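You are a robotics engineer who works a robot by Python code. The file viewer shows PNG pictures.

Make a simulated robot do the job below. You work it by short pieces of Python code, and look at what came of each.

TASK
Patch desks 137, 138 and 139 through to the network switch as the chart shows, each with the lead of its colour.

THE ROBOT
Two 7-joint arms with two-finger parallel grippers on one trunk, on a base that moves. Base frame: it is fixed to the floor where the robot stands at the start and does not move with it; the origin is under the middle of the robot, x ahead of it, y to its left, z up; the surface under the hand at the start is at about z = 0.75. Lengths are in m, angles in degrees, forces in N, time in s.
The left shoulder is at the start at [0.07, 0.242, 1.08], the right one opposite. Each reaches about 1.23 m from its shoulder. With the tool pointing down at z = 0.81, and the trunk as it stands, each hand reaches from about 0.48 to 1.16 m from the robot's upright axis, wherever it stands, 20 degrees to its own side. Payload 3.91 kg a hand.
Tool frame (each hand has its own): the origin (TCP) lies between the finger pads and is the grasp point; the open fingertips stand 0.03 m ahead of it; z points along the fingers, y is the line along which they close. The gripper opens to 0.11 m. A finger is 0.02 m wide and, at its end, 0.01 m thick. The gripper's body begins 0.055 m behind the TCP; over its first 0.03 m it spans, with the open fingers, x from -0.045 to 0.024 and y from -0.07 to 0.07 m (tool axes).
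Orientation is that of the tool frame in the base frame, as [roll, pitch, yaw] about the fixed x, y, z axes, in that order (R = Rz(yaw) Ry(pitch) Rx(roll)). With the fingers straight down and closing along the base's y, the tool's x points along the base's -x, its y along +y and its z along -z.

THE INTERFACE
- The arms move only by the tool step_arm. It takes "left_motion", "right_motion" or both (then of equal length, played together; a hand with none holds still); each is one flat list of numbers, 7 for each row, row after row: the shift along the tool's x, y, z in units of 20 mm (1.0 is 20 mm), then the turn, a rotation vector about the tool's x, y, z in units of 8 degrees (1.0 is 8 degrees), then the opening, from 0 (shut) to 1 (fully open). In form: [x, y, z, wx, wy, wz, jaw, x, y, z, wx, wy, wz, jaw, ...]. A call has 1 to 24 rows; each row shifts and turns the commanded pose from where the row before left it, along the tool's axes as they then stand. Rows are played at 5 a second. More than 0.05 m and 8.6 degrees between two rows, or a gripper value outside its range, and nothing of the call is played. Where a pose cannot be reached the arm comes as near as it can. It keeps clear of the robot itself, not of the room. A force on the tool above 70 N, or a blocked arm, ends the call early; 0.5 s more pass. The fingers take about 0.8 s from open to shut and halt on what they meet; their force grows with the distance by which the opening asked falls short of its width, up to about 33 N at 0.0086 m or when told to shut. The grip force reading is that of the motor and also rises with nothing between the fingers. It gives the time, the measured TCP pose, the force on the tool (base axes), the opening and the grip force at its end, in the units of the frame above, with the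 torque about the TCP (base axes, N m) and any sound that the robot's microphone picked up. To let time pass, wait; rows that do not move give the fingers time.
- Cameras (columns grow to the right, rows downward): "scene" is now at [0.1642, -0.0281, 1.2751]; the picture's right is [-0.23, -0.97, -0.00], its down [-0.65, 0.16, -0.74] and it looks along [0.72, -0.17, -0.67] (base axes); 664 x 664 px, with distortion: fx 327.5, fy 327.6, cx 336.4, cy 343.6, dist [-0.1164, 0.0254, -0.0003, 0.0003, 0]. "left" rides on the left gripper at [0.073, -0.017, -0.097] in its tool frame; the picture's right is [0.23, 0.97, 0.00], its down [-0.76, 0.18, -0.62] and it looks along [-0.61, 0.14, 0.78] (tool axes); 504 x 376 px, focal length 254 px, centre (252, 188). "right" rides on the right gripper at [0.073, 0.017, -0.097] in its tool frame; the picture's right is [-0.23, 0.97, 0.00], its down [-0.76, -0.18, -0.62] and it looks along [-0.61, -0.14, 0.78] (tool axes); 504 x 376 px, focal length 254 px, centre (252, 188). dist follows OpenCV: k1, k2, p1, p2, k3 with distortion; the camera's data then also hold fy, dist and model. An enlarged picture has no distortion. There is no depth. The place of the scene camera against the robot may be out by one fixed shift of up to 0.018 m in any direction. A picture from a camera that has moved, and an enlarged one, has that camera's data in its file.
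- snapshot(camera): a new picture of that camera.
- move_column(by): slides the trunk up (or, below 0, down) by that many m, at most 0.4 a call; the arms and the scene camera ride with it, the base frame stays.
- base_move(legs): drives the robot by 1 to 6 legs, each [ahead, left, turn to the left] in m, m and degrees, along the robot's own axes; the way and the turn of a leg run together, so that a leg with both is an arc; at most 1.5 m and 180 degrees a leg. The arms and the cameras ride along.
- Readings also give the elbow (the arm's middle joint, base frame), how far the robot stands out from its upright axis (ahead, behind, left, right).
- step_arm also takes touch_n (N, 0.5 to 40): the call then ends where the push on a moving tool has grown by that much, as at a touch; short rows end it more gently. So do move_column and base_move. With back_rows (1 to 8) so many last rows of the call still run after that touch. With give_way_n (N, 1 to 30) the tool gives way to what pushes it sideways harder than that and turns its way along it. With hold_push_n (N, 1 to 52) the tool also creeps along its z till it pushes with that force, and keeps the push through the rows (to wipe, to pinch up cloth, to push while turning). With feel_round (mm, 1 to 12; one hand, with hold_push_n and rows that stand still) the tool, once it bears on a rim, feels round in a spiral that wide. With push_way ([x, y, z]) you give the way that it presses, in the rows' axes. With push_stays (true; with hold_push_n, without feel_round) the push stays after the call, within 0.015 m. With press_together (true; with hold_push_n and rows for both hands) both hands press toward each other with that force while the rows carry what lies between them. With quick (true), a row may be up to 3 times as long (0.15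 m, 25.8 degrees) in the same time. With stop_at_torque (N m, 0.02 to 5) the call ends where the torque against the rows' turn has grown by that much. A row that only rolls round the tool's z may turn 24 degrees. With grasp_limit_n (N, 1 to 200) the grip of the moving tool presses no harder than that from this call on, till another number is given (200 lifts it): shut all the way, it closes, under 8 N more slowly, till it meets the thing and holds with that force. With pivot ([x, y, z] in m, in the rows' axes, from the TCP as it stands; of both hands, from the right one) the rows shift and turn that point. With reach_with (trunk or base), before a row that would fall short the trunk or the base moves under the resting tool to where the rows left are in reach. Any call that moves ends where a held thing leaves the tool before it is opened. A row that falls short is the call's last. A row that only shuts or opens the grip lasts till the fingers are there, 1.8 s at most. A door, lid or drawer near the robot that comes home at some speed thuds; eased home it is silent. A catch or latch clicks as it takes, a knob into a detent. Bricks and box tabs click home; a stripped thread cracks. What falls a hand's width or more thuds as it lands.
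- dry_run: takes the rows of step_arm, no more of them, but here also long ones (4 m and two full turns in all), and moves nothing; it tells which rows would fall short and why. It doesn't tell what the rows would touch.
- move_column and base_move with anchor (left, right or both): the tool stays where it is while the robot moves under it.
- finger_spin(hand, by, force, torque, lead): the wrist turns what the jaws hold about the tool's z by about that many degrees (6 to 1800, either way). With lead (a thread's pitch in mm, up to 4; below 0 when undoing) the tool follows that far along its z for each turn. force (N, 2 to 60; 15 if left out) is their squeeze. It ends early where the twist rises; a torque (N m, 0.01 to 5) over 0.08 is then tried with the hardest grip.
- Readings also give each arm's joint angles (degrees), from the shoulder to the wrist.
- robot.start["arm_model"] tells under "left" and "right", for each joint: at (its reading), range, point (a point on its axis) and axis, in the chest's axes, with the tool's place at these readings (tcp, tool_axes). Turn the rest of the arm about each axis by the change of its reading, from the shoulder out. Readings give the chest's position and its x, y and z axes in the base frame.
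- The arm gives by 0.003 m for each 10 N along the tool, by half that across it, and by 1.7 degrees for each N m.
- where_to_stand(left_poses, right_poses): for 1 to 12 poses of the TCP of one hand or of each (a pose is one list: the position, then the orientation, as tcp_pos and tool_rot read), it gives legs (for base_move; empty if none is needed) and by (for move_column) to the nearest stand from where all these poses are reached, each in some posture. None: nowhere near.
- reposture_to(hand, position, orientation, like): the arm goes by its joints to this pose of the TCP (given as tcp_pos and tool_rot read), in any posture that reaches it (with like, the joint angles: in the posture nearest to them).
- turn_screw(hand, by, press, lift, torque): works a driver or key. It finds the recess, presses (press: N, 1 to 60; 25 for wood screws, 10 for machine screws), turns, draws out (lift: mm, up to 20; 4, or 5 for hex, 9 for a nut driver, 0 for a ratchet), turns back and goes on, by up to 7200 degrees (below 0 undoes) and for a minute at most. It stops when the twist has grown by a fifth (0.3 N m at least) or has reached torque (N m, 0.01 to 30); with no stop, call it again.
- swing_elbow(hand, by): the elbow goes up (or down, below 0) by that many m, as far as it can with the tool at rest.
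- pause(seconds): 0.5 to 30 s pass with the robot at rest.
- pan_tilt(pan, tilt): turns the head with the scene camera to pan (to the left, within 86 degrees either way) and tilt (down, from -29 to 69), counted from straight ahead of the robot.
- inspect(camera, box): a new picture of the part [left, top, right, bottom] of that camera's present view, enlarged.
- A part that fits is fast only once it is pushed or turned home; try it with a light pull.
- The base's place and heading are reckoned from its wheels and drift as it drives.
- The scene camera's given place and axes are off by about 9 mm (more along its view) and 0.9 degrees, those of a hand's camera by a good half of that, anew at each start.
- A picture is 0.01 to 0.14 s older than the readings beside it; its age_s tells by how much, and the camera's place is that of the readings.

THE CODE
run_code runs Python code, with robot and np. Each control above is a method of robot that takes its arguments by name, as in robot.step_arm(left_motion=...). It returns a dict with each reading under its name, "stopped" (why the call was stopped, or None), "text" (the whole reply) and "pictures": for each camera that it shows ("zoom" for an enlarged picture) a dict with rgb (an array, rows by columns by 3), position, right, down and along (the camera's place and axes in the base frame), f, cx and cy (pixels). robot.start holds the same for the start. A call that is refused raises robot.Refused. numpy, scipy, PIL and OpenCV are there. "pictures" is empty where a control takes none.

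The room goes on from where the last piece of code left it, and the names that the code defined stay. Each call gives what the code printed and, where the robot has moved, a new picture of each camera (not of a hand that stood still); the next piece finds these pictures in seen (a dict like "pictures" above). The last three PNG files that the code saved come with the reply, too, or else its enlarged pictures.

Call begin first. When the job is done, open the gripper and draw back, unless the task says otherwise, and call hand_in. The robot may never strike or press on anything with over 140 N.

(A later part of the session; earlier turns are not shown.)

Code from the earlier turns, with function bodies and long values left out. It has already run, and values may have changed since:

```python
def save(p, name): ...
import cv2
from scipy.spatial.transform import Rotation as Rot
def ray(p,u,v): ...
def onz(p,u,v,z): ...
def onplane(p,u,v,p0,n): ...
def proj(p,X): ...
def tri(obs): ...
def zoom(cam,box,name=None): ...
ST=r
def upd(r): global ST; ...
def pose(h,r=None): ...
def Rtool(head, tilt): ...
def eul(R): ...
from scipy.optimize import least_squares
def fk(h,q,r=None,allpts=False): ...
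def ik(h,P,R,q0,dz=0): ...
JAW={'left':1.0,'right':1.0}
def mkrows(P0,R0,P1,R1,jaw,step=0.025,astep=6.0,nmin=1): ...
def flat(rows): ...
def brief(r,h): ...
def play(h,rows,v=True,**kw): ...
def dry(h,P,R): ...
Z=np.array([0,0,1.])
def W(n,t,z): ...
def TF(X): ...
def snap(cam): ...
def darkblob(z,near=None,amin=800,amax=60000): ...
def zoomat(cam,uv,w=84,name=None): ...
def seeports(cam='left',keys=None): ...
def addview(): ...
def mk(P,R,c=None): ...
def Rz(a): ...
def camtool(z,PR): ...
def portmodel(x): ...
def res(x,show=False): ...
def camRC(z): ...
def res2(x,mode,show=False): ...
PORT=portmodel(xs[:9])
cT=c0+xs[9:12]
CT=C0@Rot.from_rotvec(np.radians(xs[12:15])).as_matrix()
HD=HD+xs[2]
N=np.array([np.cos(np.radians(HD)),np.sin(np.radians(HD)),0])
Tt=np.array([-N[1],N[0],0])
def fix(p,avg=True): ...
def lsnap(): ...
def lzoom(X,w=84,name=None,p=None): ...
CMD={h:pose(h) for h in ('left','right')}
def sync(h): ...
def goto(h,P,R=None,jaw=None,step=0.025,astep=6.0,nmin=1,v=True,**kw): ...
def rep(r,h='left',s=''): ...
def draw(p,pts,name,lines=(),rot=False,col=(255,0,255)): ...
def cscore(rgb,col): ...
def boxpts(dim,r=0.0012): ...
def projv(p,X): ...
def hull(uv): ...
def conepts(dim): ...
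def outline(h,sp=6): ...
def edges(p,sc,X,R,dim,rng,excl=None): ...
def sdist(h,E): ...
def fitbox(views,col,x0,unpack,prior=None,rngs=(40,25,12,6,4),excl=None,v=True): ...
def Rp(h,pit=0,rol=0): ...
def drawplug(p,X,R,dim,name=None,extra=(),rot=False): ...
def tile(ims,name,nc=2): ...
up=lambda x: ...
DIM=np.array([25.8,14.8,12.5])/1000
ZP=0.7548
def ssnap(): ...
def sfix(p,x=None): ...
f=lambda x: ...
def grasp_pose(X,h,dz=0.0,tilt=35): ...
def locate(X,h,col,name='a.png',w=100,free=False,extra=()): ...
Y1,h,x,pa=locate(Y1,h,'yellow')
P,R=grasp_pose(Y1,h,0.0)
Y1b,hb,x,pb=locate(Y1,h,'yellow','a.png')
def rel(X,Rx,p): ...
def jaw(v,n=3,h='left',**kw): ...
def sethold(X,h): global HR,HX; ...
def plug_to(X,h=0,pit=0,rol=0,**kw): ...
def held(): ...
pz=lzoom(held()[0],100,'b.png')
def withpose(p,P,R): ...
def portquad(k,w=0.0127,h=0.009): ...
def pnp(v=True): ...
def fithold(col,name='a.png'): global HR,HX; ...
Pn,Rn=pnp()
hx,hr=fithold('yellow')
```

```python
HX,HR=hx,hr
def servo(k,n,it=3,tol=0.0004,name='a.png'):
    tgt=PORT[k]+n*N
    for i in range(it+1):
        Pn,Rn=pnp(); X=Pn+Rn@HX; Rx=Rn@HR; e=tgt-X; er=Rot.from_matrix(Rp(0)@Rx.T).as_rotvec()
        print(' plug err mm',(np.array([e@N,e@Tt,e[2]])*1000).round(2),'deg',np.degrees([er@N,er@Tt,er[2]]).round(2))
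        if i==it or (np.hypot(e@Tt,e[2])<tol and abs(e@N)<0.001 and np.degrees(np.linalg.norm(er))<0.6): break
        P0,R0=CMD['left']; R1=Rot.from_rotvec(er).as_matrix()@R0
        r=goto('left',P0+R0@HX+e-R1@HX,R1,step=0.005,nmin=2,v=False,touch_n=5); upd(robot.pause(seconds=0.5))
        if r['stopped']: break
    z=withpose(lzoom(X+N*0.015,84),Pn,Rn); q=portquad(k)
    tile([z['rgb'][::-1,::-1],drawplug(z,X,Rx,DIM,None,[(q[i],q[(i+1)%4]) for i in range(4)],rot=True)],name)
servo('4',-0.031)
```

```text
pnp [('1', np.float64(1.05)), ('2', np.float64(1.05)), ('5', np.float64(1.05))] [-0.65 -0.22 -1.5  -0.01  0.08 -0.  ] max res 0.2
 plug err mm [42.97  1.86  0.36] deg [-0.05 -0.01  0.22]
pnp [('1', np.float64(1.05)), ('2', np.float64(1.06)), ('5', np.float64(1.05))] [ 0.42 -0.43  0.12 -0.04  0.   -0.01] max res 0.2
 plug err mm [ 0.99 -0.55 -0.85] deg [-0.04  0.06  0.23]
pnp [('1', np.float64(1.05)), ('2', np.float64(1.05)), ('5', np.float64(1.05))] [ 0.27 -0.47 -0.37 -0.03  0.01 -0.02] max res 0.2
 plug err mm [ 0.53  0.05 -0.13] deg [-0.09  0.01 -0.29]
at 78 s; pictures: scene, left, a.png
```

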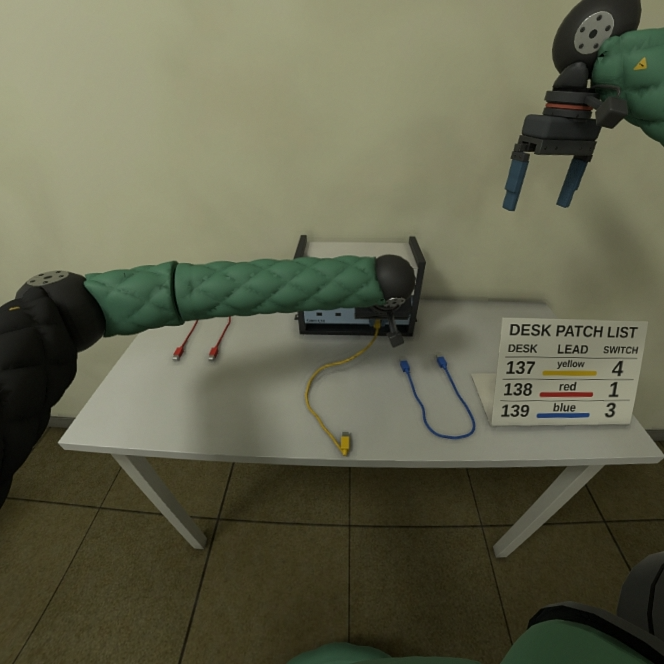

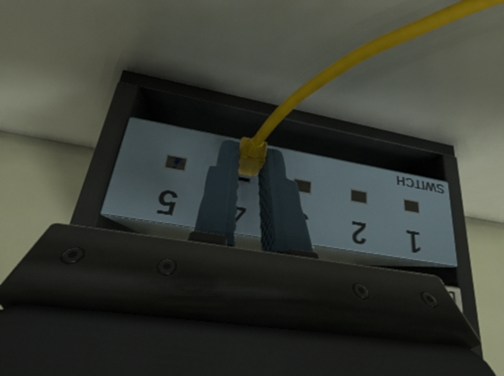

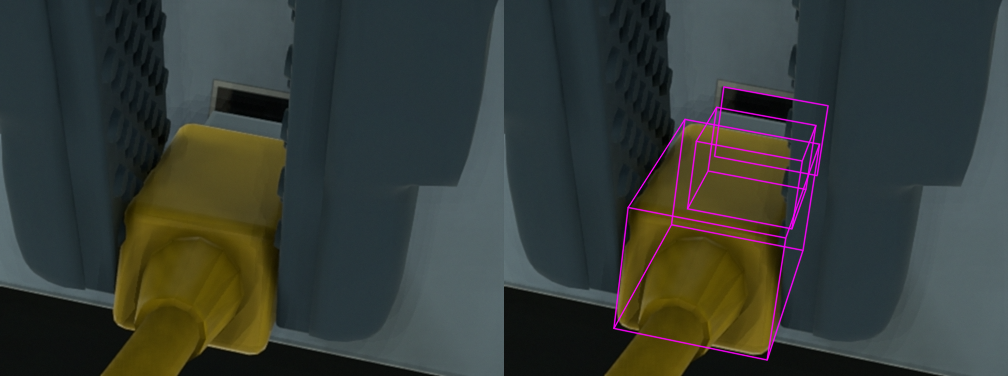

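```python
def adv(d,touch=6,step=0.0006,side=(0,0)):
    P0,R0=CMD['left']; r=goto('left',P0+N*d+Tt*side[0]+Z*side[1],R0,step=step,touch_n=touch,v=False)
    if not r['stopped']:
        ex=[l for l in r['text'].split('\n') if not any(l.startswith(k) for k in ('clock','left_','right_','trunk travel','robot x','stands out','chest','head pan','left joints','right joints'))]
        if ex: print('  >>',ex)
    r=upd(robot.pause(seconds=0.5)); rep(r,'left',f"plug={(TF(held()[0])*1000).round(1)} Tq={r['left_ft_torque']}"); return r
r=adv(0.007)
if abs(np.array(r['left_ft_force'])@N)<3: r=adv(0.005)
servo('4',-0.013,it=0)
```

```text
t=81.0 left TF=[-0.0414 -0.0451  0.8436] plug=[-24.7 -45.9 817.2] Tq=[-0.02, 0.02, 0.03] F(n,t,z)=[-1.3  0.4 -0.1] w=0.014 g=33.4 q=[ 86   3 -94  97  51 -79  80] stop=None
t=83.6 left TF=[-0.0362 -0.0439  0.8418] plug=[-19.6 -44.7 815.3] Tq=[0.07, 0.1, 0.05] F(n,t,z)=[-3.9  1.3  0.2] w=0.014 g=33.5 q=[ 86   2 -94  96  51 -79  80] stop=None
pnp [('1', np.float64(1.04)), ('2', np.float64(1.04)), ('3', np.float64(1.04)), ('5', np.float64(1.03))] [-0.15 -0.76  0.56 -0.02 -0.01  0.03] max res 0.3
 plug err mm [ 6.59  0.25 -0.02] deg [-0.08 -0.27 -0.33]
at 84 s; pictures: scene, left, a.png
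```

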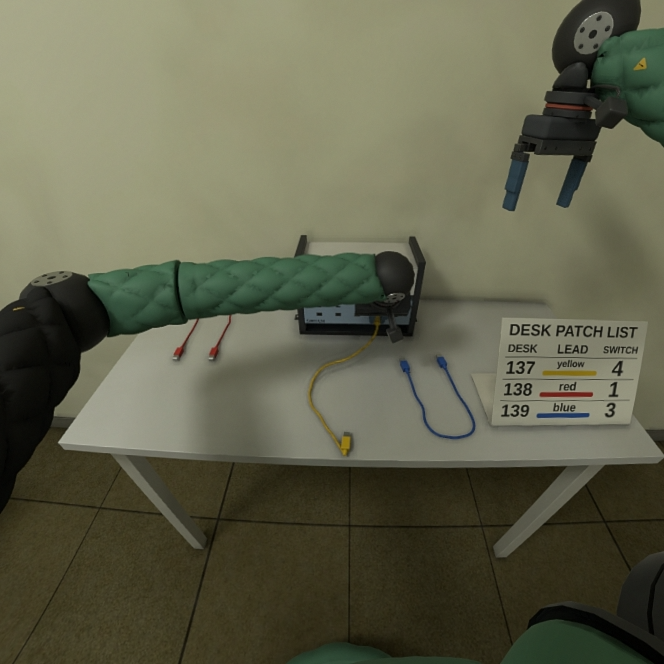

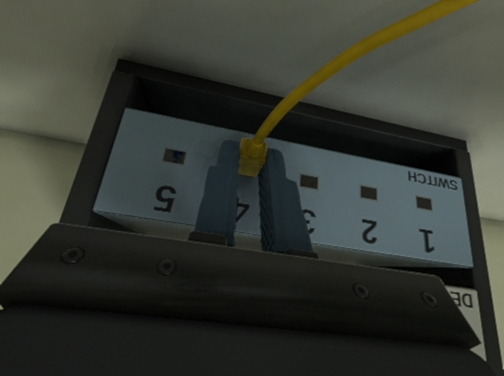

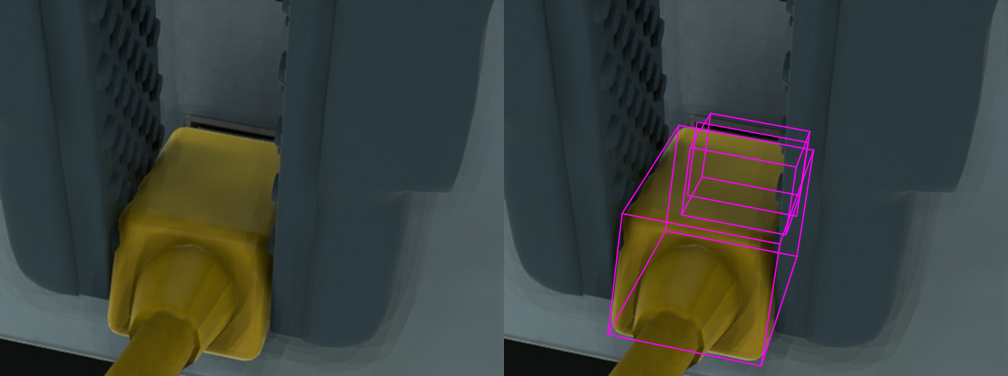

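```python
for i in range(6):
    r=adv(0.002,touch=12,step=0.0005)
    if -np.array(r['left_ft_force'])@N>18: break
servo('4',-0.013,it=0)
```

```text
t=85.2 left TF=[-0.0354 -0.0456  0.8431] plug=[-18.9 -46.4 816.6] Tq=[0.06, 0.16, 0.02] F(n,t,z)=[-6.8 -0.9  0. ] w=0.014 g=33.3 q=[ 86   2 -93  96  52 -78  79] stop=None
t=86.8 left TF=[-0.0346 -0.0451  0.8434] plug=[-18.2 -45.8 816.9] Tq=[0.13, 0.19, 0.1] F(n,t,z)=[-9.8  1.4 -0.2] w=0.014 g=33.3 q=[ 86   2 -93  96  52 -79  79] stop=None
t=88.3 left TF=[-0.0321 -0.0447  0.842 ] plug=[-15.6 -45.5 815.5] Tq=[0.11, 0.23, 0.03] F(n,t,z)=[-8.7  0.3 -0.5] w=0.014 g=32.8 q=[ 86   2 -93  95  52 -78  79] stop=None
  >> ['heard: snap']
t=89.9 left TF=[-0.0297 -0.045   0.8432] plug=[-13.2 -45.7 816.7] Tq=[0.09, 0.22, -0.01] F(n,t,z)=[-9.2 -0.1  0.2] w=0.014 g=32.7 q=[ 86   2 -93  95  52 -78  78] stop=None
t=91.4 left TF=[-0.0296 -0.0451  0.8432] plug=[-13.2 -45.8 816.7] Tq=[0.15, 0.22, 0.02] F(n,t,z)=[-13.3   0.3   1.4] w=0.014 g=32.8 q=[ 86   2 -93  95  52 -78  78] stop=None
t=92.4 left TF=[-0.0294 -0.0452  0.8435] err(n,t,z)mm=[-6.  -0.1  1.5] ea=[ 0.6  1.  -0.1] F(n,t,z)=[-21.1   2.7  -0.1] w=0.014 g=33.2 q=[ 86   2 -93  94  52 -79  78] stop=None
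t=92.9 left TF=[-0.0294 -0.0452  0.8435] plug=[-13.2 -45.9 816.8] Tq=[0.26, 0.46, 0.07] F(n,t,z)=[-20.3   3.8  -0.1] w=0.014 g=32.9 q=[ 86   2 -93  94  52 -79  78] stop=None
pnp [('1', np.float64(1.05)), ('2', np.float64(1.05)), ('3', np.float64(1.05)), ('5', np.float64(1.04))] [ 0.15 -0.46 -0.06 -0.04  0.01 -0.05] max res 0.3
 plug err mm [ 0.15  0.37 -0.29] deg [-0.25 -0.98 -0.39]
at 93 s; pictures: scene, left, a.png
```

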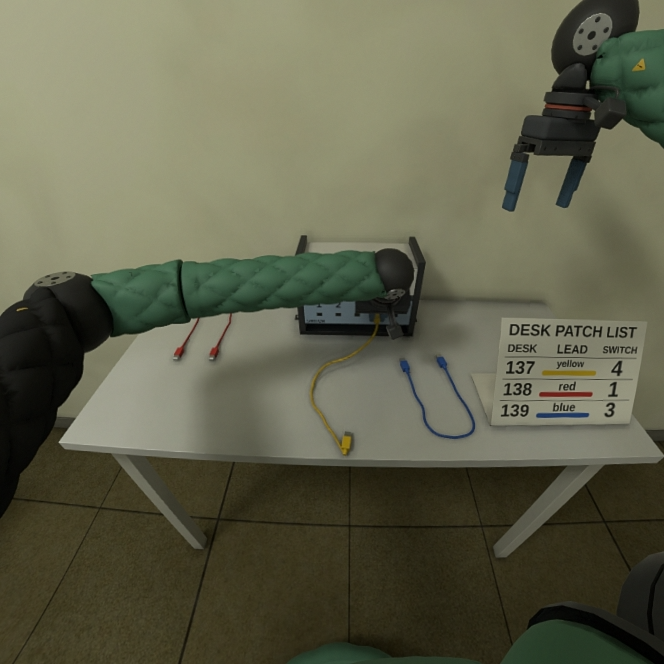

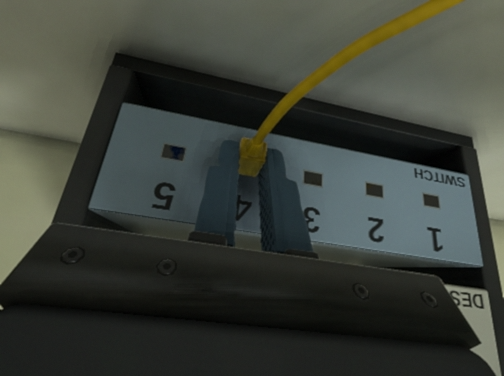

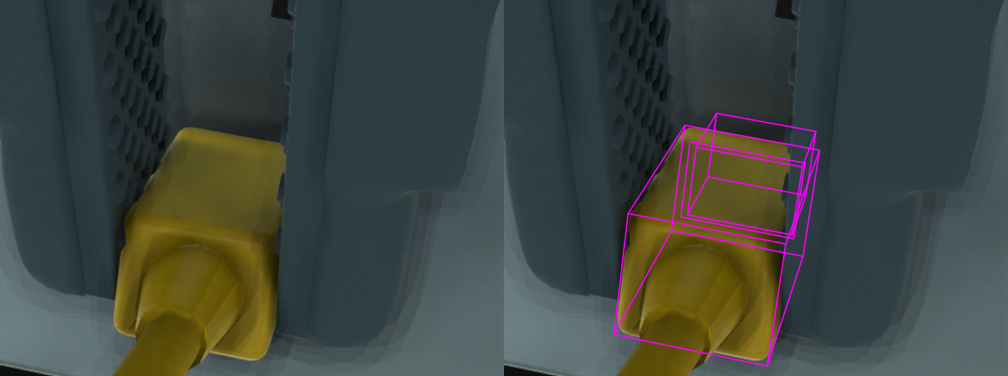

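```python
def Fn(): return np.array(ST['left_ft_force'])@N
def shift(d,step=0.001,v=True,**kw):
    # shift of the commanded pose, without resync
    P0,R0=CMD['left']; r=play('left',mkrows(P0,R0,P0+d,R0,JAW['left'],step),v=False,**kw); CMD['left']=(P0+d,R0)
    if r['stopped']: sync('left')
    ex=[l for l in r['text'].split('\n') if not any(l.startswith(k) for k in ('clock','left_','right_','trunk travel','robot x','stands out','chest','head pan','left joints','right joints'))]
    if ex: print('  >>',ex)
    r=upd(robot.pause(seconds=0.5))
    if v: rep(r,'left',f"plug={(TF(held()[0])*1000).round(1)}")
    return r
shift(-N*0.004)
for i in range(6):
    if Fn()>2.5: break
    shift(-N*0.001)
```

```text
t=94.3 left TF=[-0.0296 -0.0451  0.8431] plug=[-13.2 -45.8 816.6] F(n,t,z)=[-9.5 -0.   2.1] w=0.014 g=33.3 q=[ 86   2 -93  95  52 -78  78] stop=None
t=95.3 left TF=[-0.0297 -0.045   0.8431] plug=[-13.2 -45.8 816.6] F(n,t,z)=[-7.3 -0.6 -0.1] w=0.014 g=32.8 q=[ 86   2 -93  95  51 -78  78] stop=None
t=96.4 left TF=[-0.0298 -0.0449  0.8428] plug=[-13.1 -45.7 816.4] F(n,t,z)=[-1.3 -0.6  2.1] w=0.014 g=33.1 q=[ 86   2 -93  95  51 -78  79] stop=None
t=97.3 left TF=[-0.0298 -0.0449  0.8428] plug=[-13.1 -45.8 816.4] F(n,t,z)=[ 0.  -1.3  2.9] w=0.014 g=33.3 q=[ 86   2 -93  95  51 -78  79] stop=None
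t=98.6 left TF=[-0.0304 -0.0452  0.842 ] plug=[-13.6 -46.1 815.7] F(n,t,z)=[ 5.  -1.   1.7] w=0.014 g=33.2 q=[ 86   2 -94  96  50 -78  79] stop=None
at 99 s; pictures: scene
```

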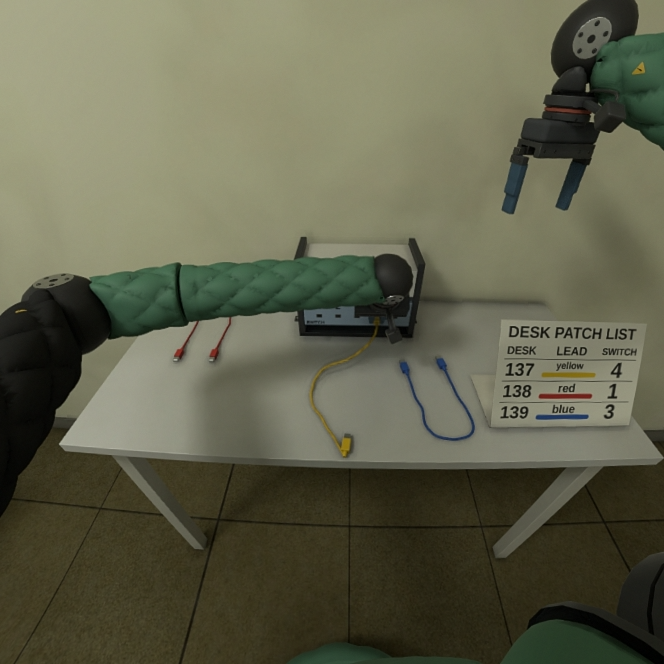

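```python
shift(N*0.0045); shift(-N*0.003)
sync('left')
r=jaw(0.26,4)
P,R=CMD['left']; r=goto('left',P-N*0.02+Z*0.03,R,step=0.008)
r=goto('left',W(-0.09,-0.02,0.89),Rtool(HD-30,30),jaw=0.4); upd(robot.pause(seconds=0.5))
z=lzoom(PORT['4']-N*0.015,100); save({'rgb':z['rgb'][::-1,::-1]},'a.png')
zy=sfix(zoomat('scene',(335,420),110,'b.png'))
```

```text
t=100.2 left TF=[-0.0301 -0.0452  0.8425] plug=[-13.6 -46.1 816. ] F(n,t,z)=[-7.3 -1.5  0.6] w=0.014 g=33.1 q=[ 86   2 -94  95  51 -78  79] stop=None
t=101.6 left TF=[-0.0302 -0.0452  0.8422] plug=[-13.5 -46.1 815.8] F(n,t,z)=[-0.6 -1.1  2.3] w=0.014 g=33.3 q=[ 86   2 -94  95  51 -78  79] stop=None
t=102.8 left TF=[-0.0298 -0.0447  0.8423]  F(n,t,z)=[0.3 0.7 0.3] w=0.0286 g=0.1 q=[ 86   2 -94  95  51 -78  79] stop=None
t=104.2 left TF=[-0.0505 -0.0457  0.8729] err(n,t,z)mm=[-0.3 -0.4  0.7] ea=[ 0.  -0.1  0.1] F(n,t,z)=[-0.4 -0.3 -0.1] w=0.0286 g=0.1 q=[ 87   3 -92  98  52 -81  80] stop=None
t=105.8 left TF=[-0.0886 -0.0196  0.891 ] err(n,t,z)mm=[1.4 0.4 1. ] ea=[ 0.  -0.2  0.1] F(n,t,z)=[ 0.1 -0.9  0.7] w=0.0438 g=0.1 q=[ 88  11 -90 104  66 -69  49] stop=None
at 106 s; pictures: scene, left, a.png, b.png
```

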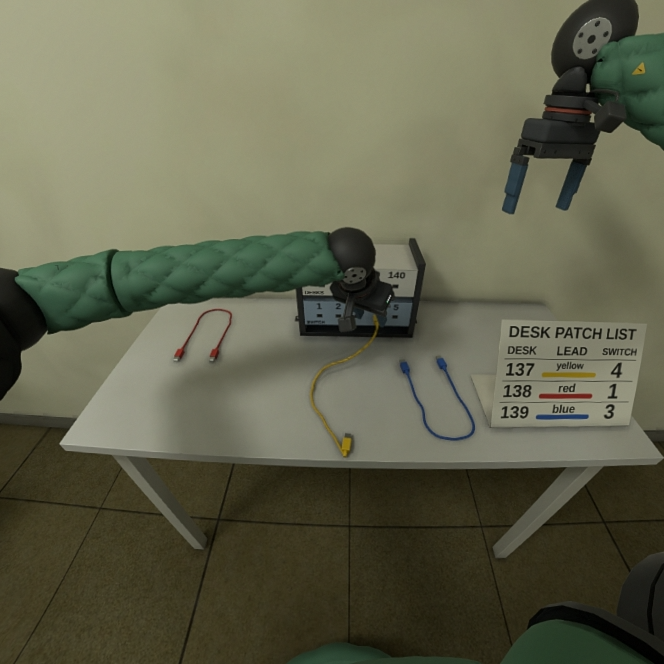

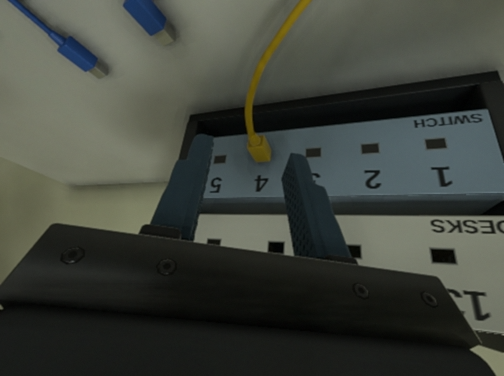

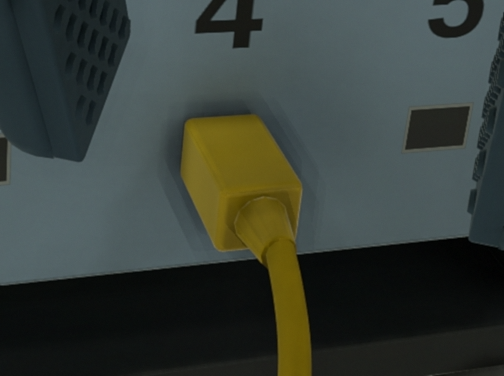

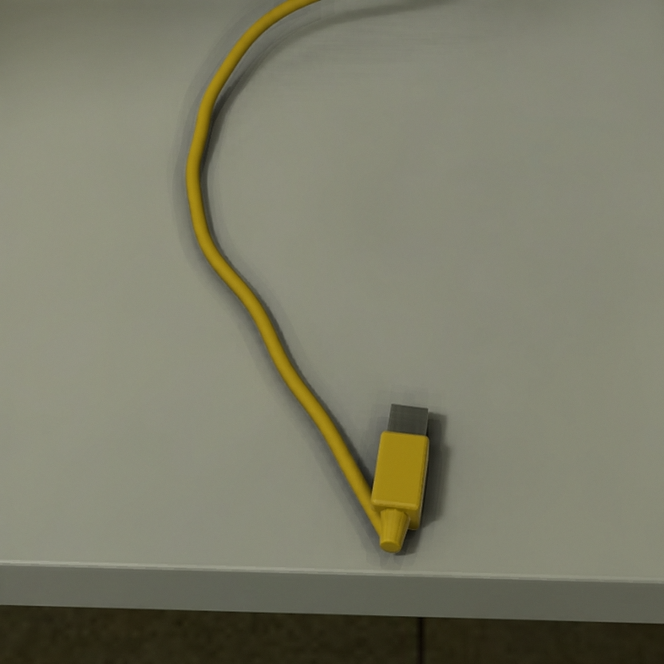

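```python
Y2=onz(zy,402,478,ZP); print(TF(Y2),TF(onz(zy,390,545,ZP)),TF(onz(zy,409,408,ZP)),TF(onz(zy,390,572,ZP-0.006)))
r=goto('left',W(-0.2,0.02,0.92),Rtool(HD-5,15))
P=Y2+N*0.04; P[2]=0.85
r=goto('left',P,Rtool(HD-5,0)); print(TF(r['left_elbow']))
Y2,h2,x,pa=locate(Y2,-5,'yellow',w=120,free=True)
z=lzoom(Y2,170,'b.png')
```

```text
[-0.3232  0.0227  0.7548] [-0.346   0.0261  0.7548] [-0.2978  0.0206  0.7548] [-0.3513  0.026   0.7488]
t=107.7 left TF=[-0.1979  0.0208  0.9207] err(n,t,z)mm=[2.1 0.8 0.7] ea=[0.  0.1 0.1] F(n,t,z)=[ 0.4  0.4 -0.3] w=0.0438 g=0.0 q=[ 92  13 -88 114  77 -88  78] stop=None
t=109.1 left TF=[-0.2819  0.0219  0.8487] err(n,t,z)mm=[ 1.3 -0.8 -1.3] ea=[0.1 0.1 0.2] F(n,t,z)=[ 0.8  0.3 -0.3] w=0.0438 g=0.0 q=[ 87  13 -91 118  86 -90  81] stop=None
[-0.3606  0.519   1.0484]
fit rms 0.39 n [76]
plug [-325.28   23.04  759.48   -5.69   14.55    5.54]
at 110 s; pictures: scene, left, a.png, b.png
```

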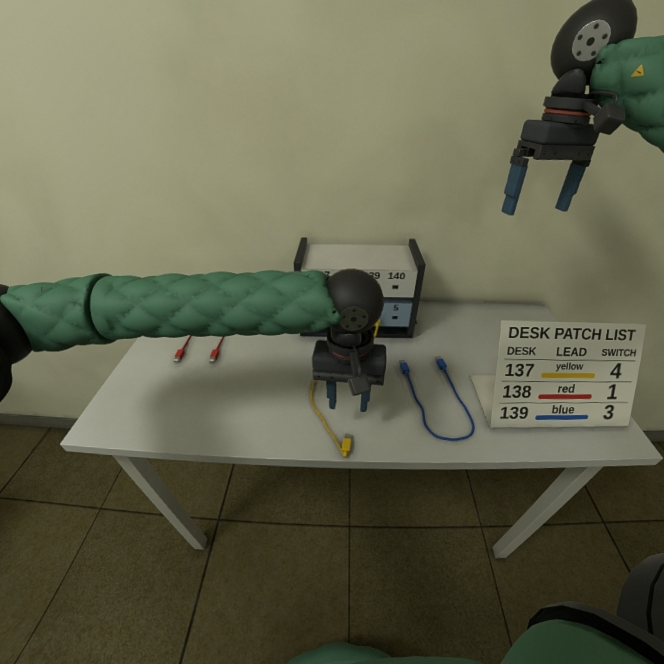

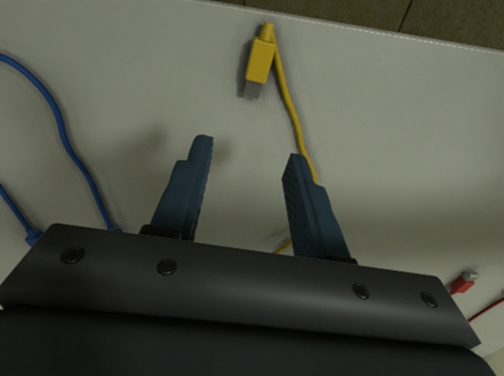

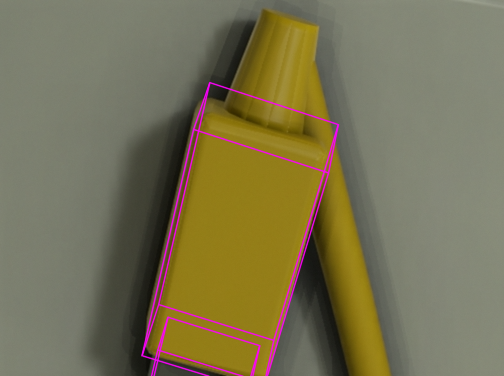

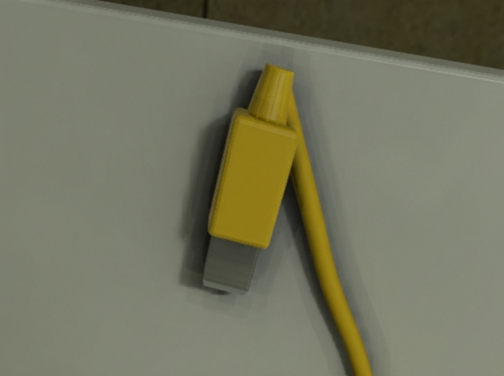

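```python
Y2=W(-0.3235,0.0227,ZP)
P,R=grasp_pose(Y2,50,0.04,30); r=goto('left',P,R); upd(robot.pause(seconds=0.5))
pb=lzoom(Y2,100)
up=lambda x:(W(*(x[:3]/1000)),Rp(*x[3:6]),DIM)
x=fitbox([pa,pb],'yellow',np.r_[TF(Y2)*1000,-5,0,0],up,prior=lambda x:x[4:6]/20); print(x)
tile([drawplug(p,*up(x)) for p in (pa,pb)]+[pa['rgb'],pb['rgb']],'a.png')
```

```text
t=112.2 left TF=[-0.3339  0.0106  0.8222] err(n,t,z)mm=[-0.1  0.2  0.8] ea=[ 0.1 -0.1  0.4] F(n,t,z)=[ 1.2 -0.2 -0.3] w=0.0438 g=0.1 q=[  95    1 -104  125   73 -103  155] stop=None
fit rms 0.73 n [62, 62]
[-321.5513   22.8721  753.6548   -6.7113   -0.4017    0.4442]
at 113 s; pictures: scene, left, a.png
```

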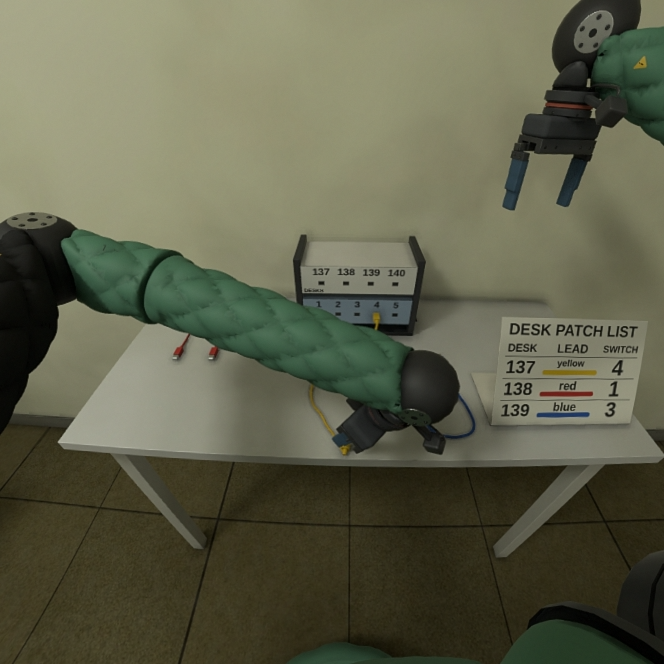

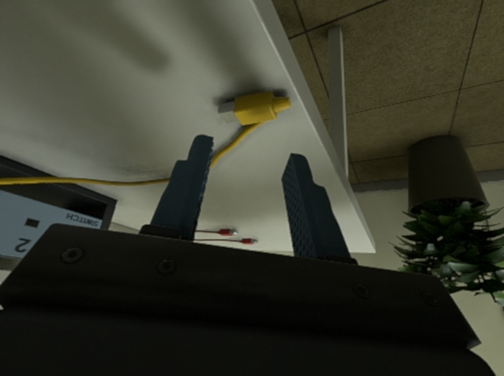

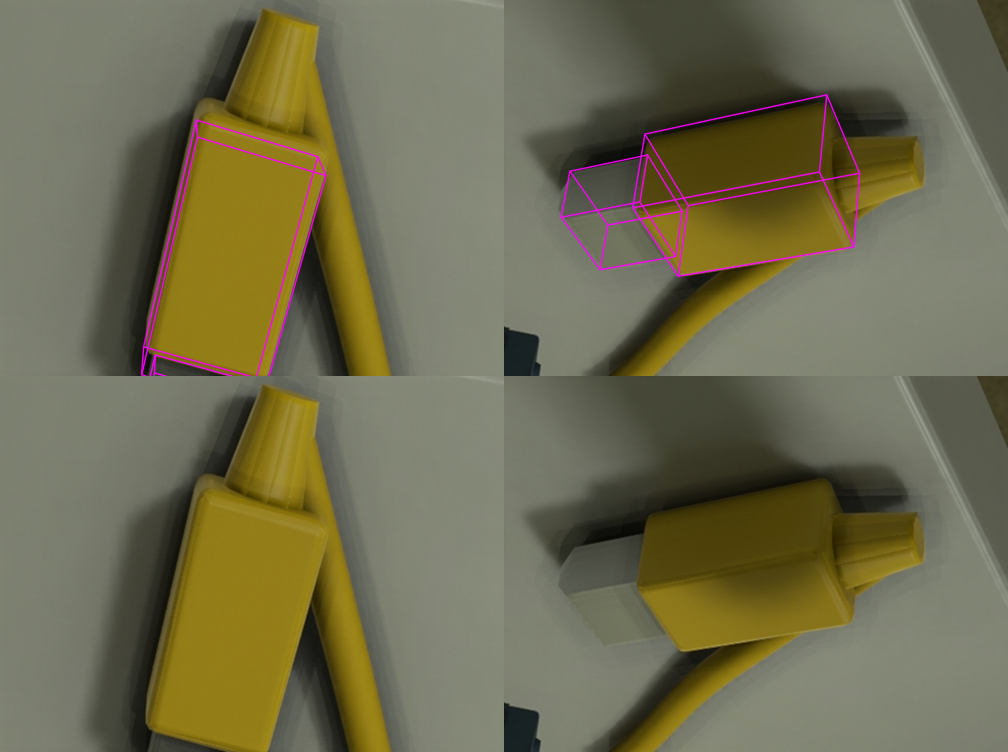

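```python
Y2=W(-0.3228,0.0228,ZP); h2=-6
Rv=Rtool(HD+h2,0); P=Y2+Rp(h2)@np.array([0.003,0,0]); P[2]=0.83
r=goto('left',P+[0,0,0.02],Rv,jaw=0.24)
P[2]=0.795; r=goto('left',P,Rv,step=0.01); upd(robot.pause(seconds=0.5)); za=lzoom(Y2,110)
P[2]=0.7855; r=goto('left',P,Rv,step=0.001,touch_n=3); upd(robot.pause(seconds=0.5)); zb=lzoom(Y2,110)
tile([za['rgb'],zb['rgb']],'a.png')
```

```text
t=115.2 left TF=[-0.3191  0.0217  0.8506] err(n,t,z)mm=[ 0.7 -0.8  0.6] ea=[-0.1  0.4  0.1] F(n,t,z)=[ 0.7  0.  -0.2] w=0.0265 g=0.1 q=[ 92  13 -95 123  89 -85  84] stop=None
t=116.9 left TF=[-0.321   0.0221  0.7942] err(n,t,z)mm=[-1.1 -0.4 -0.8] ea=[-0.1  0.3  0.2] F(n,t,z)=[-1.  -0.1  0.3] w=0.0265 g=0.1 q=[ 88  13 -99 122  83 -82  85] stop=None
t=120.3 left TF=[-0.3188  0.021   0.7845] err(n,t,z)mm=[ 1.1 -1.5 -1. ] ea=[-0.1  0.3  0.2] F(n,t,z)=[ 0.8 -0.6  2.1] w=0.0265 g=0.1 q=[  89   13 -100  122   83  -82   85] stop=stopped in row 10 (left hand): the force on the tool changed by as much as was asked; the commanded pose now lies on the row's line, as far along as the tool got
   >> ["stopped in row 10 (left hand): the force on the tool changed by as much as was asked; the commanded pose now lies on the row's line, as far along as the tool got"]
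at 121 s; pictures: scene, left, a.png
```

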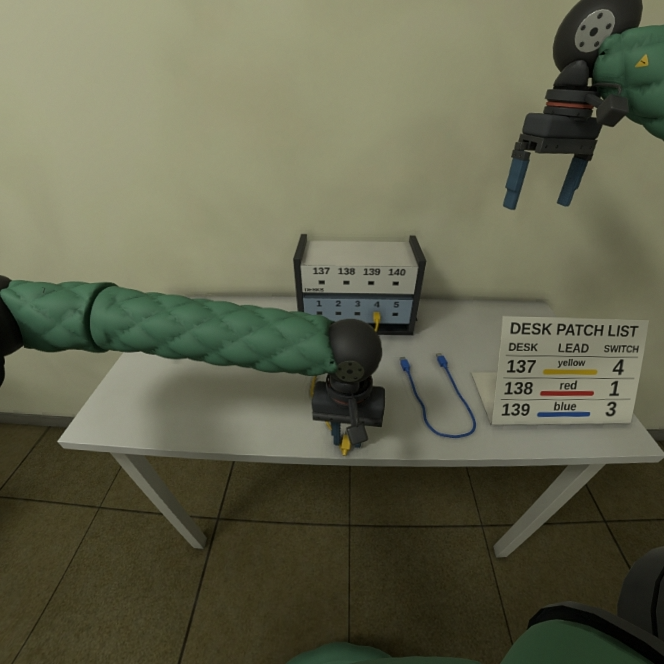

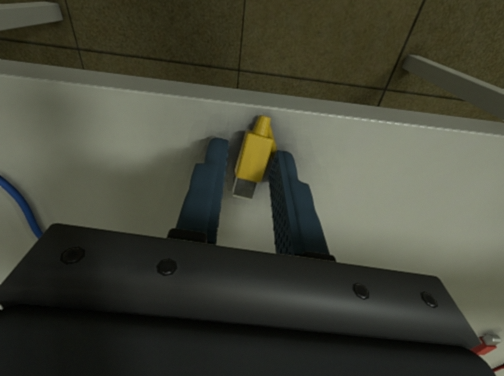

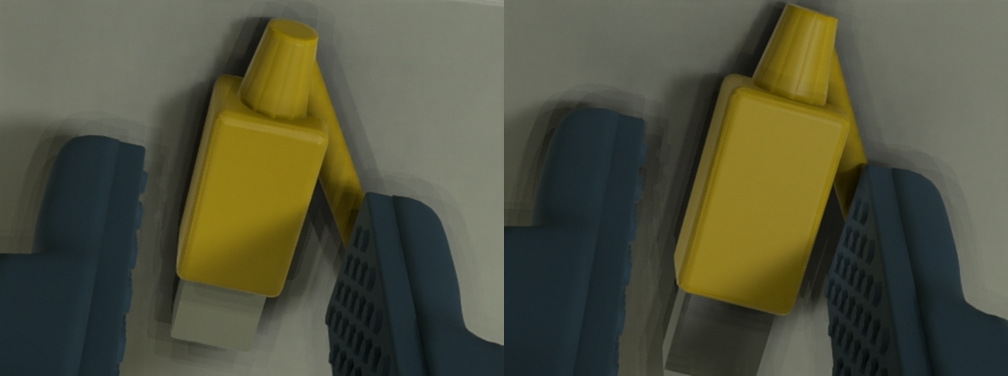

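```python
P,R=CMD['left']; r=goto('left',P+[0,0,0.001],R,nmin=2)
r=jaw(0.17,2); r=jaw(0.0,4); za=lzoom(Y2,110)
P,R=CMD['left']; r=goto('left',P+Z*0.03+N*0.01,R,step=0.006); upd(robot.pause(seconds=0.5)); zb=lzoom(Y2+Z*0.03+N*0.01,110)
tile([za['rgb'],zb['rgb']],'a.png')
```

```text
t=121.5 left TF=[-0.3191  0.0228  0.7863] err(n,t,z)mm=[-0.3  1.8  0.8] ea=[0.  0.1 0. ] F(n,t,z)=[-0.8  0.1  0.6] w=0.0265 g=0.2 q=[  89   13 -100  122   83  -82   85] stop=None
t=122.3 left TF=[-0.3196  0.0232  0.7859]  F(n,t,z)=[0.3 0.4 0.6] w=0.0189 g=0.4 q=[  89   13 -100  122   84  -82   85] stop=None
t=123.5 left TF=[-0.3197  0.0229  0.7856]  F(n,t,z)=[ 0.6 -0.5  0.1] w=0.0137 g=32.8 q=[  89   13 -100  122   83  -82   85] stop=None
t=125.3 left TF=[-0.3106  0.022   0.8161] err(n,t,z)mm=[-1.9  1.   0.6] ea=[-0.2 -0.5  0. ] F(n,t,z)=[-0.1 -0.3  0. ] w=0.0137 g=33.4 q=[ 90  13 -98 122  85 -83  84] stop=None
at 126 s; pictures: scene, left, a.png
```

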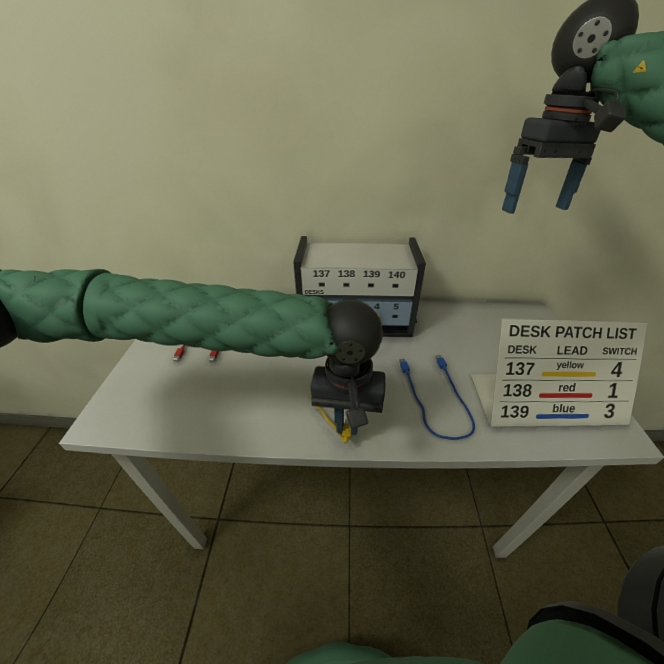

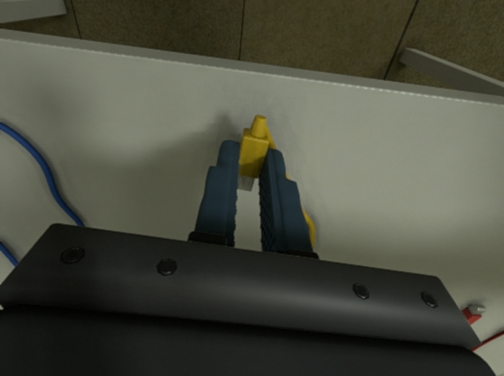

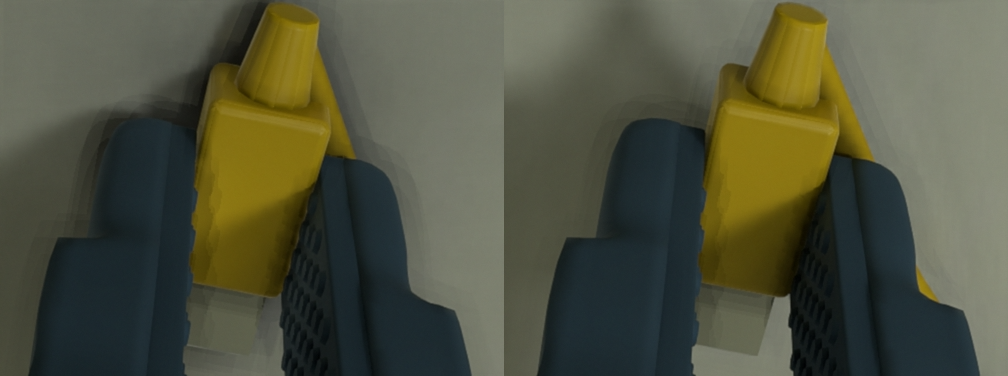

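```python
r=goto('left',W(-0.31,0.04,0.815),Rtool(HD-60,0),step=0.01,astep=5)
r=goto('left',W(-0.28,0.16,0.805),Rtool(HD-115,0),step=0.01,astep=5)
```

```text
t=128.5 left TF=[-0.3119  0.0412  0.8169] err(n,t,z)mm=[-1.9  1.2  1.9] ea=[ 0.3 -0.3 -0.2] F(n,t,z)=[-0.6  0.5  0. ] w=0.0136 g=32.8 q=[  92   15 -100  123   86  -81   29] stop=None
t=131.6 left TF=[-0.2816  0.1614  0.8045] err(n,t,z)mm=[-1.6  1.4 -0.5] ea=[-0.  -0.  -0.1] F(n,t,z)=[-0.  -0.5  0.1] w=0.0136 g=33.0 q=[  93   27 -103  123   86  -79  -38] stop=None
at 132 s; pictures: scene, left
```

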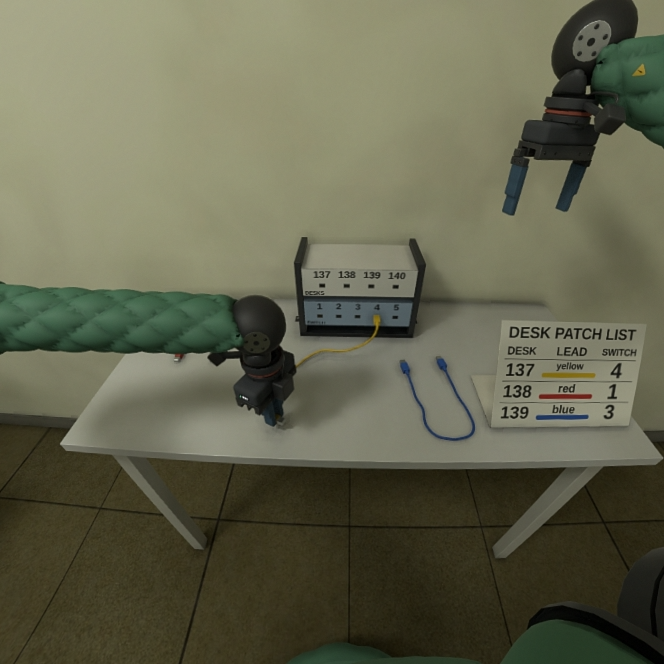

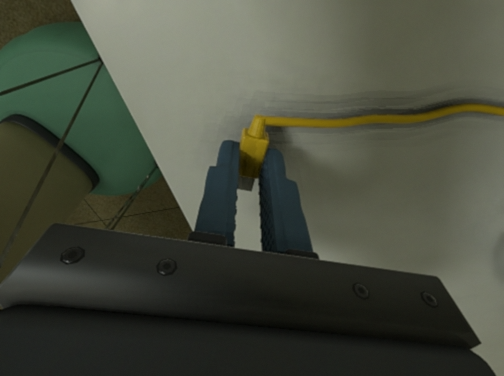

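```python
r=goto('left',W(-0.28,0.16,0.792),Rtool(HD-125,0),step=0.005,astep=4)
r=goto('left',W(-0.28,0.16,0.785),step=0.0008,touch_n=2.5)
r=jaw(0.25,4)
P,R=CMD['left']; r=goto('left',P+Z*0.06,R,step=0.01)
r=goto('left',W(-0.2,0.25,0.93),R)
```

```text
t=132.8 left TF=[-0.2812  0.1606  0.7915] err(n,t,z)mm=[-1.2  0.6 -0.5] ea=[-0.  -0.3 -0. ] F(n,t,z)=[ 0.2  0.9 -0.3] w=0.0136 g=33.0 q=[  93   27 -105  123   85  -77  -48] stop=None
t=135.4 left TF=[-0.2808  0.1628  0.7865] err(n,t,z)mm=[-0.8  2.8  1.5] ea=[-0.  -0.3  0.2] F(n,t,z)=[-0.3 -0.2  0.3] w=0.0136 g=33.5 q=[  93   27 -105  123   84  -77  -48] stop=stopped in row 9 (left hand): the force on the tool changed by as much as was asked; the commanded pose now lies on the row's line, as far along as the tool got
   >> ["stopped in row 9 (left hand): the force on the tool changed by as much as was asked; the commanded pose now lies on the row's line, as far along as the tool got"]
t=136.6 left TF=[-0.2807  0.1623  0.7861]  F(n,t,z)=[-0.2 -0.6 -0.8] w=0.0277 g=0.1 q=[  93   27 -105  123   84  -77  -48] stop=None
t=138.4 left TF=[-0.2814  0.16    0.846 ] err(n,t,z)mm=[-0.5 -2.7 -0.5] ea=[0.1 0.1 0. ] F(n,t,z)=[ 0.  -0.4  0.2] w=0.0277 g=0.1 q=[  96   28 -101  124   90  -80  -48] stop=None
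t=140.1 left TF=[-0.1985  0.2461  0.931 ] err(n,t,z)mm=[ 1.5 -3.9  1. ] ea=[0.1 0.1 0. ] F(n,t,z)=[ 0.3 -0.1  0.3] w=0.0277 g=0.1 q=[101  33 -97 114  97 -85 -64] stop=None
at 140 s; pictures: scene, left
```

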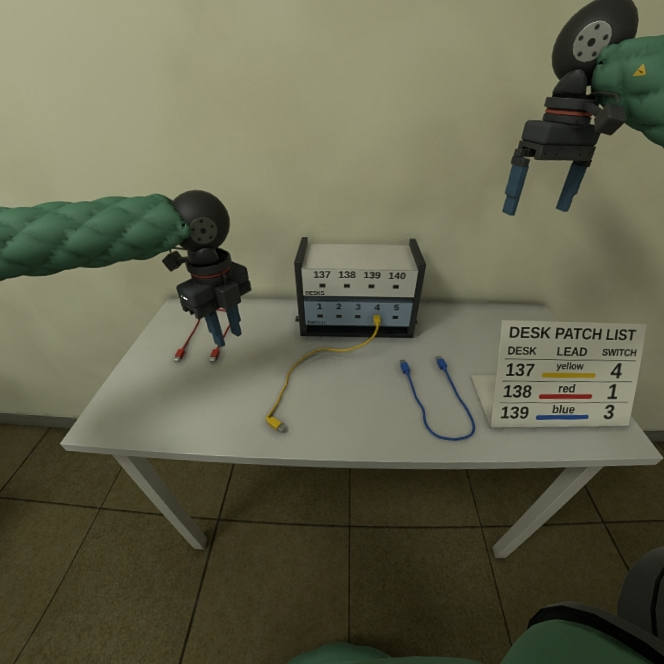

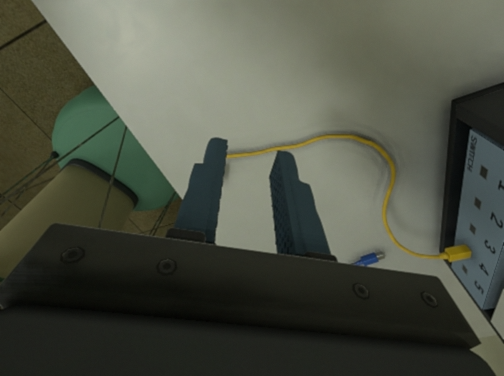

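```python
def goto(h,P,R=None,jaw=None,step=0.025,astep=6.0,nmin=1,v=True,blend=0.4,**kw):
    P0,R0=CMD[h]
    if R is None: R=R0
    if jaw is not None: JAW[h]=jaw
    P=np.array(P,float)
    r=play(h,mkrows(P0,R0,P,R,JAW[h],step,astep,nmin),v=False,**kw)
    P1,R1=pose(h); e=P1-P; ev=Rot.from_matrix(R1@R.T).as_rotvec(); ea=np.degrees(ev)
    if r['stopped'] or np.linalg.norm(e)>0.008: sync(h)
    else: CMD[h]=(P+blend*e,Rot.from_rotvec(ev*blend).as_matrix()@R)
    if v or r['stopped'] or np.linalg.norm(e)>0.005: rep(r,h,f"err(n,t,z)mm={np.round([e@N*1e3,e@Tt*1e3,e[2]*1e3],1)} ea={ea.round(1)}")
    return r
zr=sfix(zoomat('scene',(197,345),110,'b.png'))
R1=W(-0.079,0.348,ZP); h=-180
P,R=grasp_pose(R1,-179,0.12); dry('left',P,R)
P,R=grasp_pose(R1,-179,0.0); dry('left',P,R)
```

```text
every row is in reach
every row is in reach
at 140 s; pictures: scene, b.png
```

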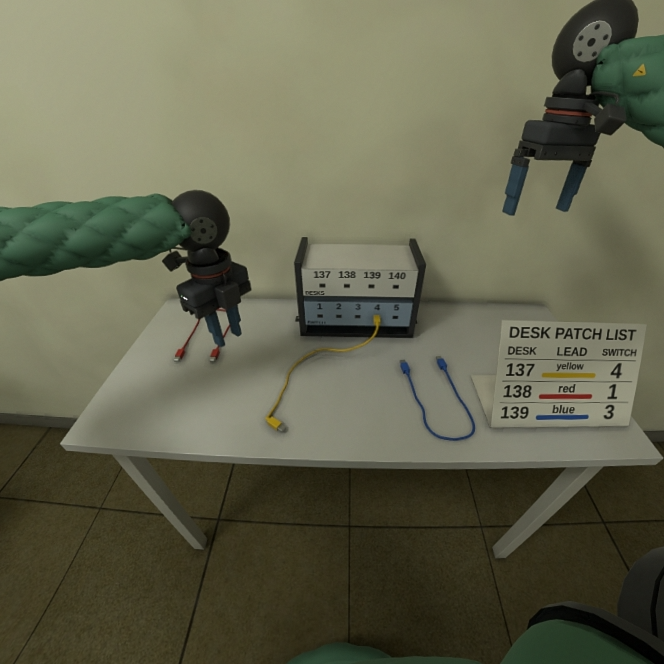

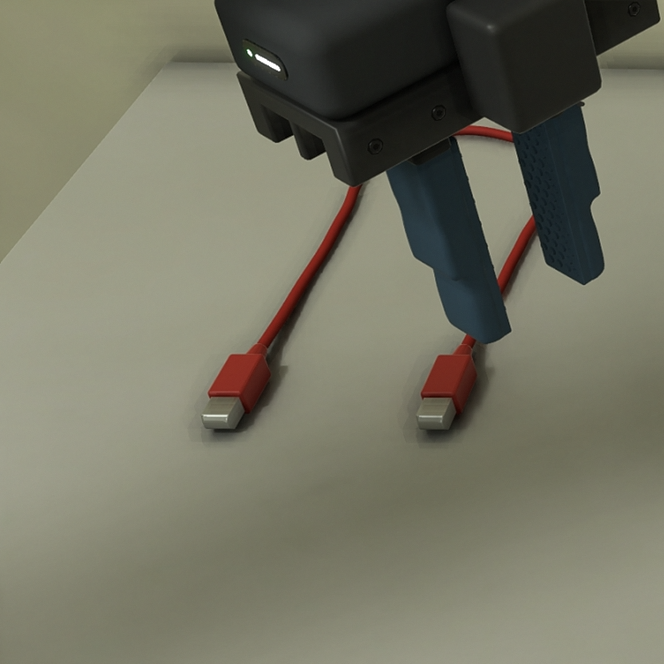

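```python
P,R=grasp_pose(R1,-179,0.12); r=goto('left',P,R,jaw=0.35); print(TF(r['left_elbow']))
P,R=grasp_pose(R1,-179,0.04); r=goto('left',P,R); print(TF(r['left_elbow']))
R1,h,x,pa=locate(R1,-179,'red')
```

```text
t=142.9 left TF=[-0.0645  0.3456  0.9001] err(n,t,z)mm=[-1.5 -2.7 -1.3] ea=[ 0.3  0.1 -0.2] F(n,t,z)=[-0.   0.4  0.2] w=0.0387 g=0.1 q=[  97   21 -104   74  119 -110 -145] stop=None
[-0.4021  0.5805  1.1379]
t=144.4 left TF=[-0.0633  0.3467  0.8208] err(n,t,z)mm=[-0.3 -1.6 -0.6] ea=[ 0.2 -0.1 -0.2] F(n,t,z)=[ 0.1  0.6 -0.2] w=0.0387 g=0.0 q=[  93   20 -106   72  116 -106 -147] stop=None
[-0.3955  0.5742  1.1005]
fit rms 0.35 n [89]
plug [ -80.29  348.44  754.79 -178.28   -0.26    0.51]
at 145 s; pictures: scene, left, a.png
```

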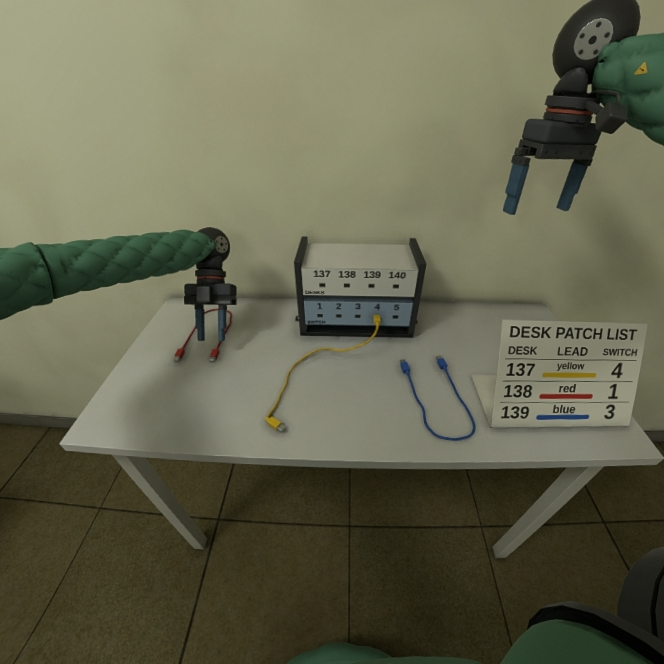

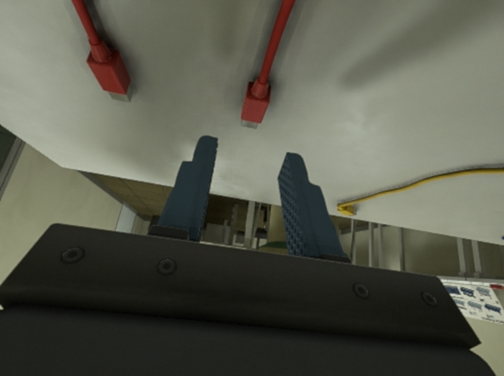

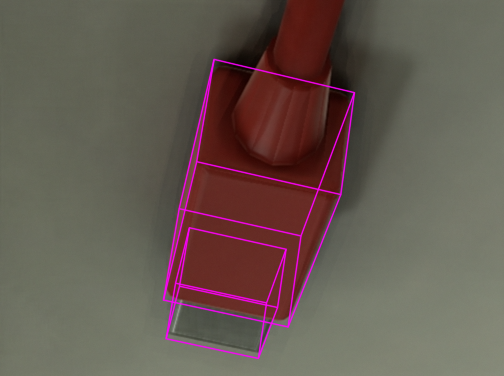

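```python
def pick(X,h,col):
    global HX,HR
    P,R=grasp_pose(X,h,0.008); r=goto('left',P,R,jaw=0.27,step=0.01)
    P,R=grasp_pose(X,h,0.0); r=goto('left',P,R,step=0.002,touch_n=4)
    if r['stopped']: print('touched on the way down'); return False
    r=jaw(0.18,2); r=jaw(0.0,4)
    sethold(X,h); HX[1]=-0.0008
    HX,HR=fithold(col); print(HX); return True
pick(R1,h,'red')
```

```text
t=146.1 left TF=[-0.0628  0.3486  0.7893] err(n,t,z)mm=[ 1.5 -0.3 -0.1] ea=[ 0.   0.  -0.4] F(n,t,z)=[ 0.2 -0.3  0.1] w=0.0297 g=0.0 q=[  91   20 -106   71  115 -104 -147] stop=None
t=147.4 left TF=[-0.0632  0.3482  0.7813] err(n,t,z)mm=[ 1.1 -0.7 -0.1] ea=[ 0.1 -0.   0.1] F(n,t,z)=[ 0.2 -0.6  0.2] w=0.0297 g=0.1 q=[  90   20 -106   71  114 -104 -147] stop=None
t=148.1 left TF=[-0.0627  0.3484  0.7814]  F(n,t,z)=[0.7 0.5 0.7] w=0.0195 g=0.0 q=[  90   20 -106   71  114 -104 -147] stop=None
t=149.7 left TF=[-0.0633  0.3483  0.7829]  F(n,t,z)=[-0.1  0.2 -0.1] w=0.0138 g=33.0 q=[  90   20 -106   72  114 -104 -147] stop=None
hold [0.0021 0.     0.0328]
fit rms 1.12 n [35]
hold corr [ 0.58  0.26  0.37  0.07 -0.16 -0.08]
[ 0.0014 -0.0005  0.0328]
at 150 s; pictures: scene, left, a.png
```

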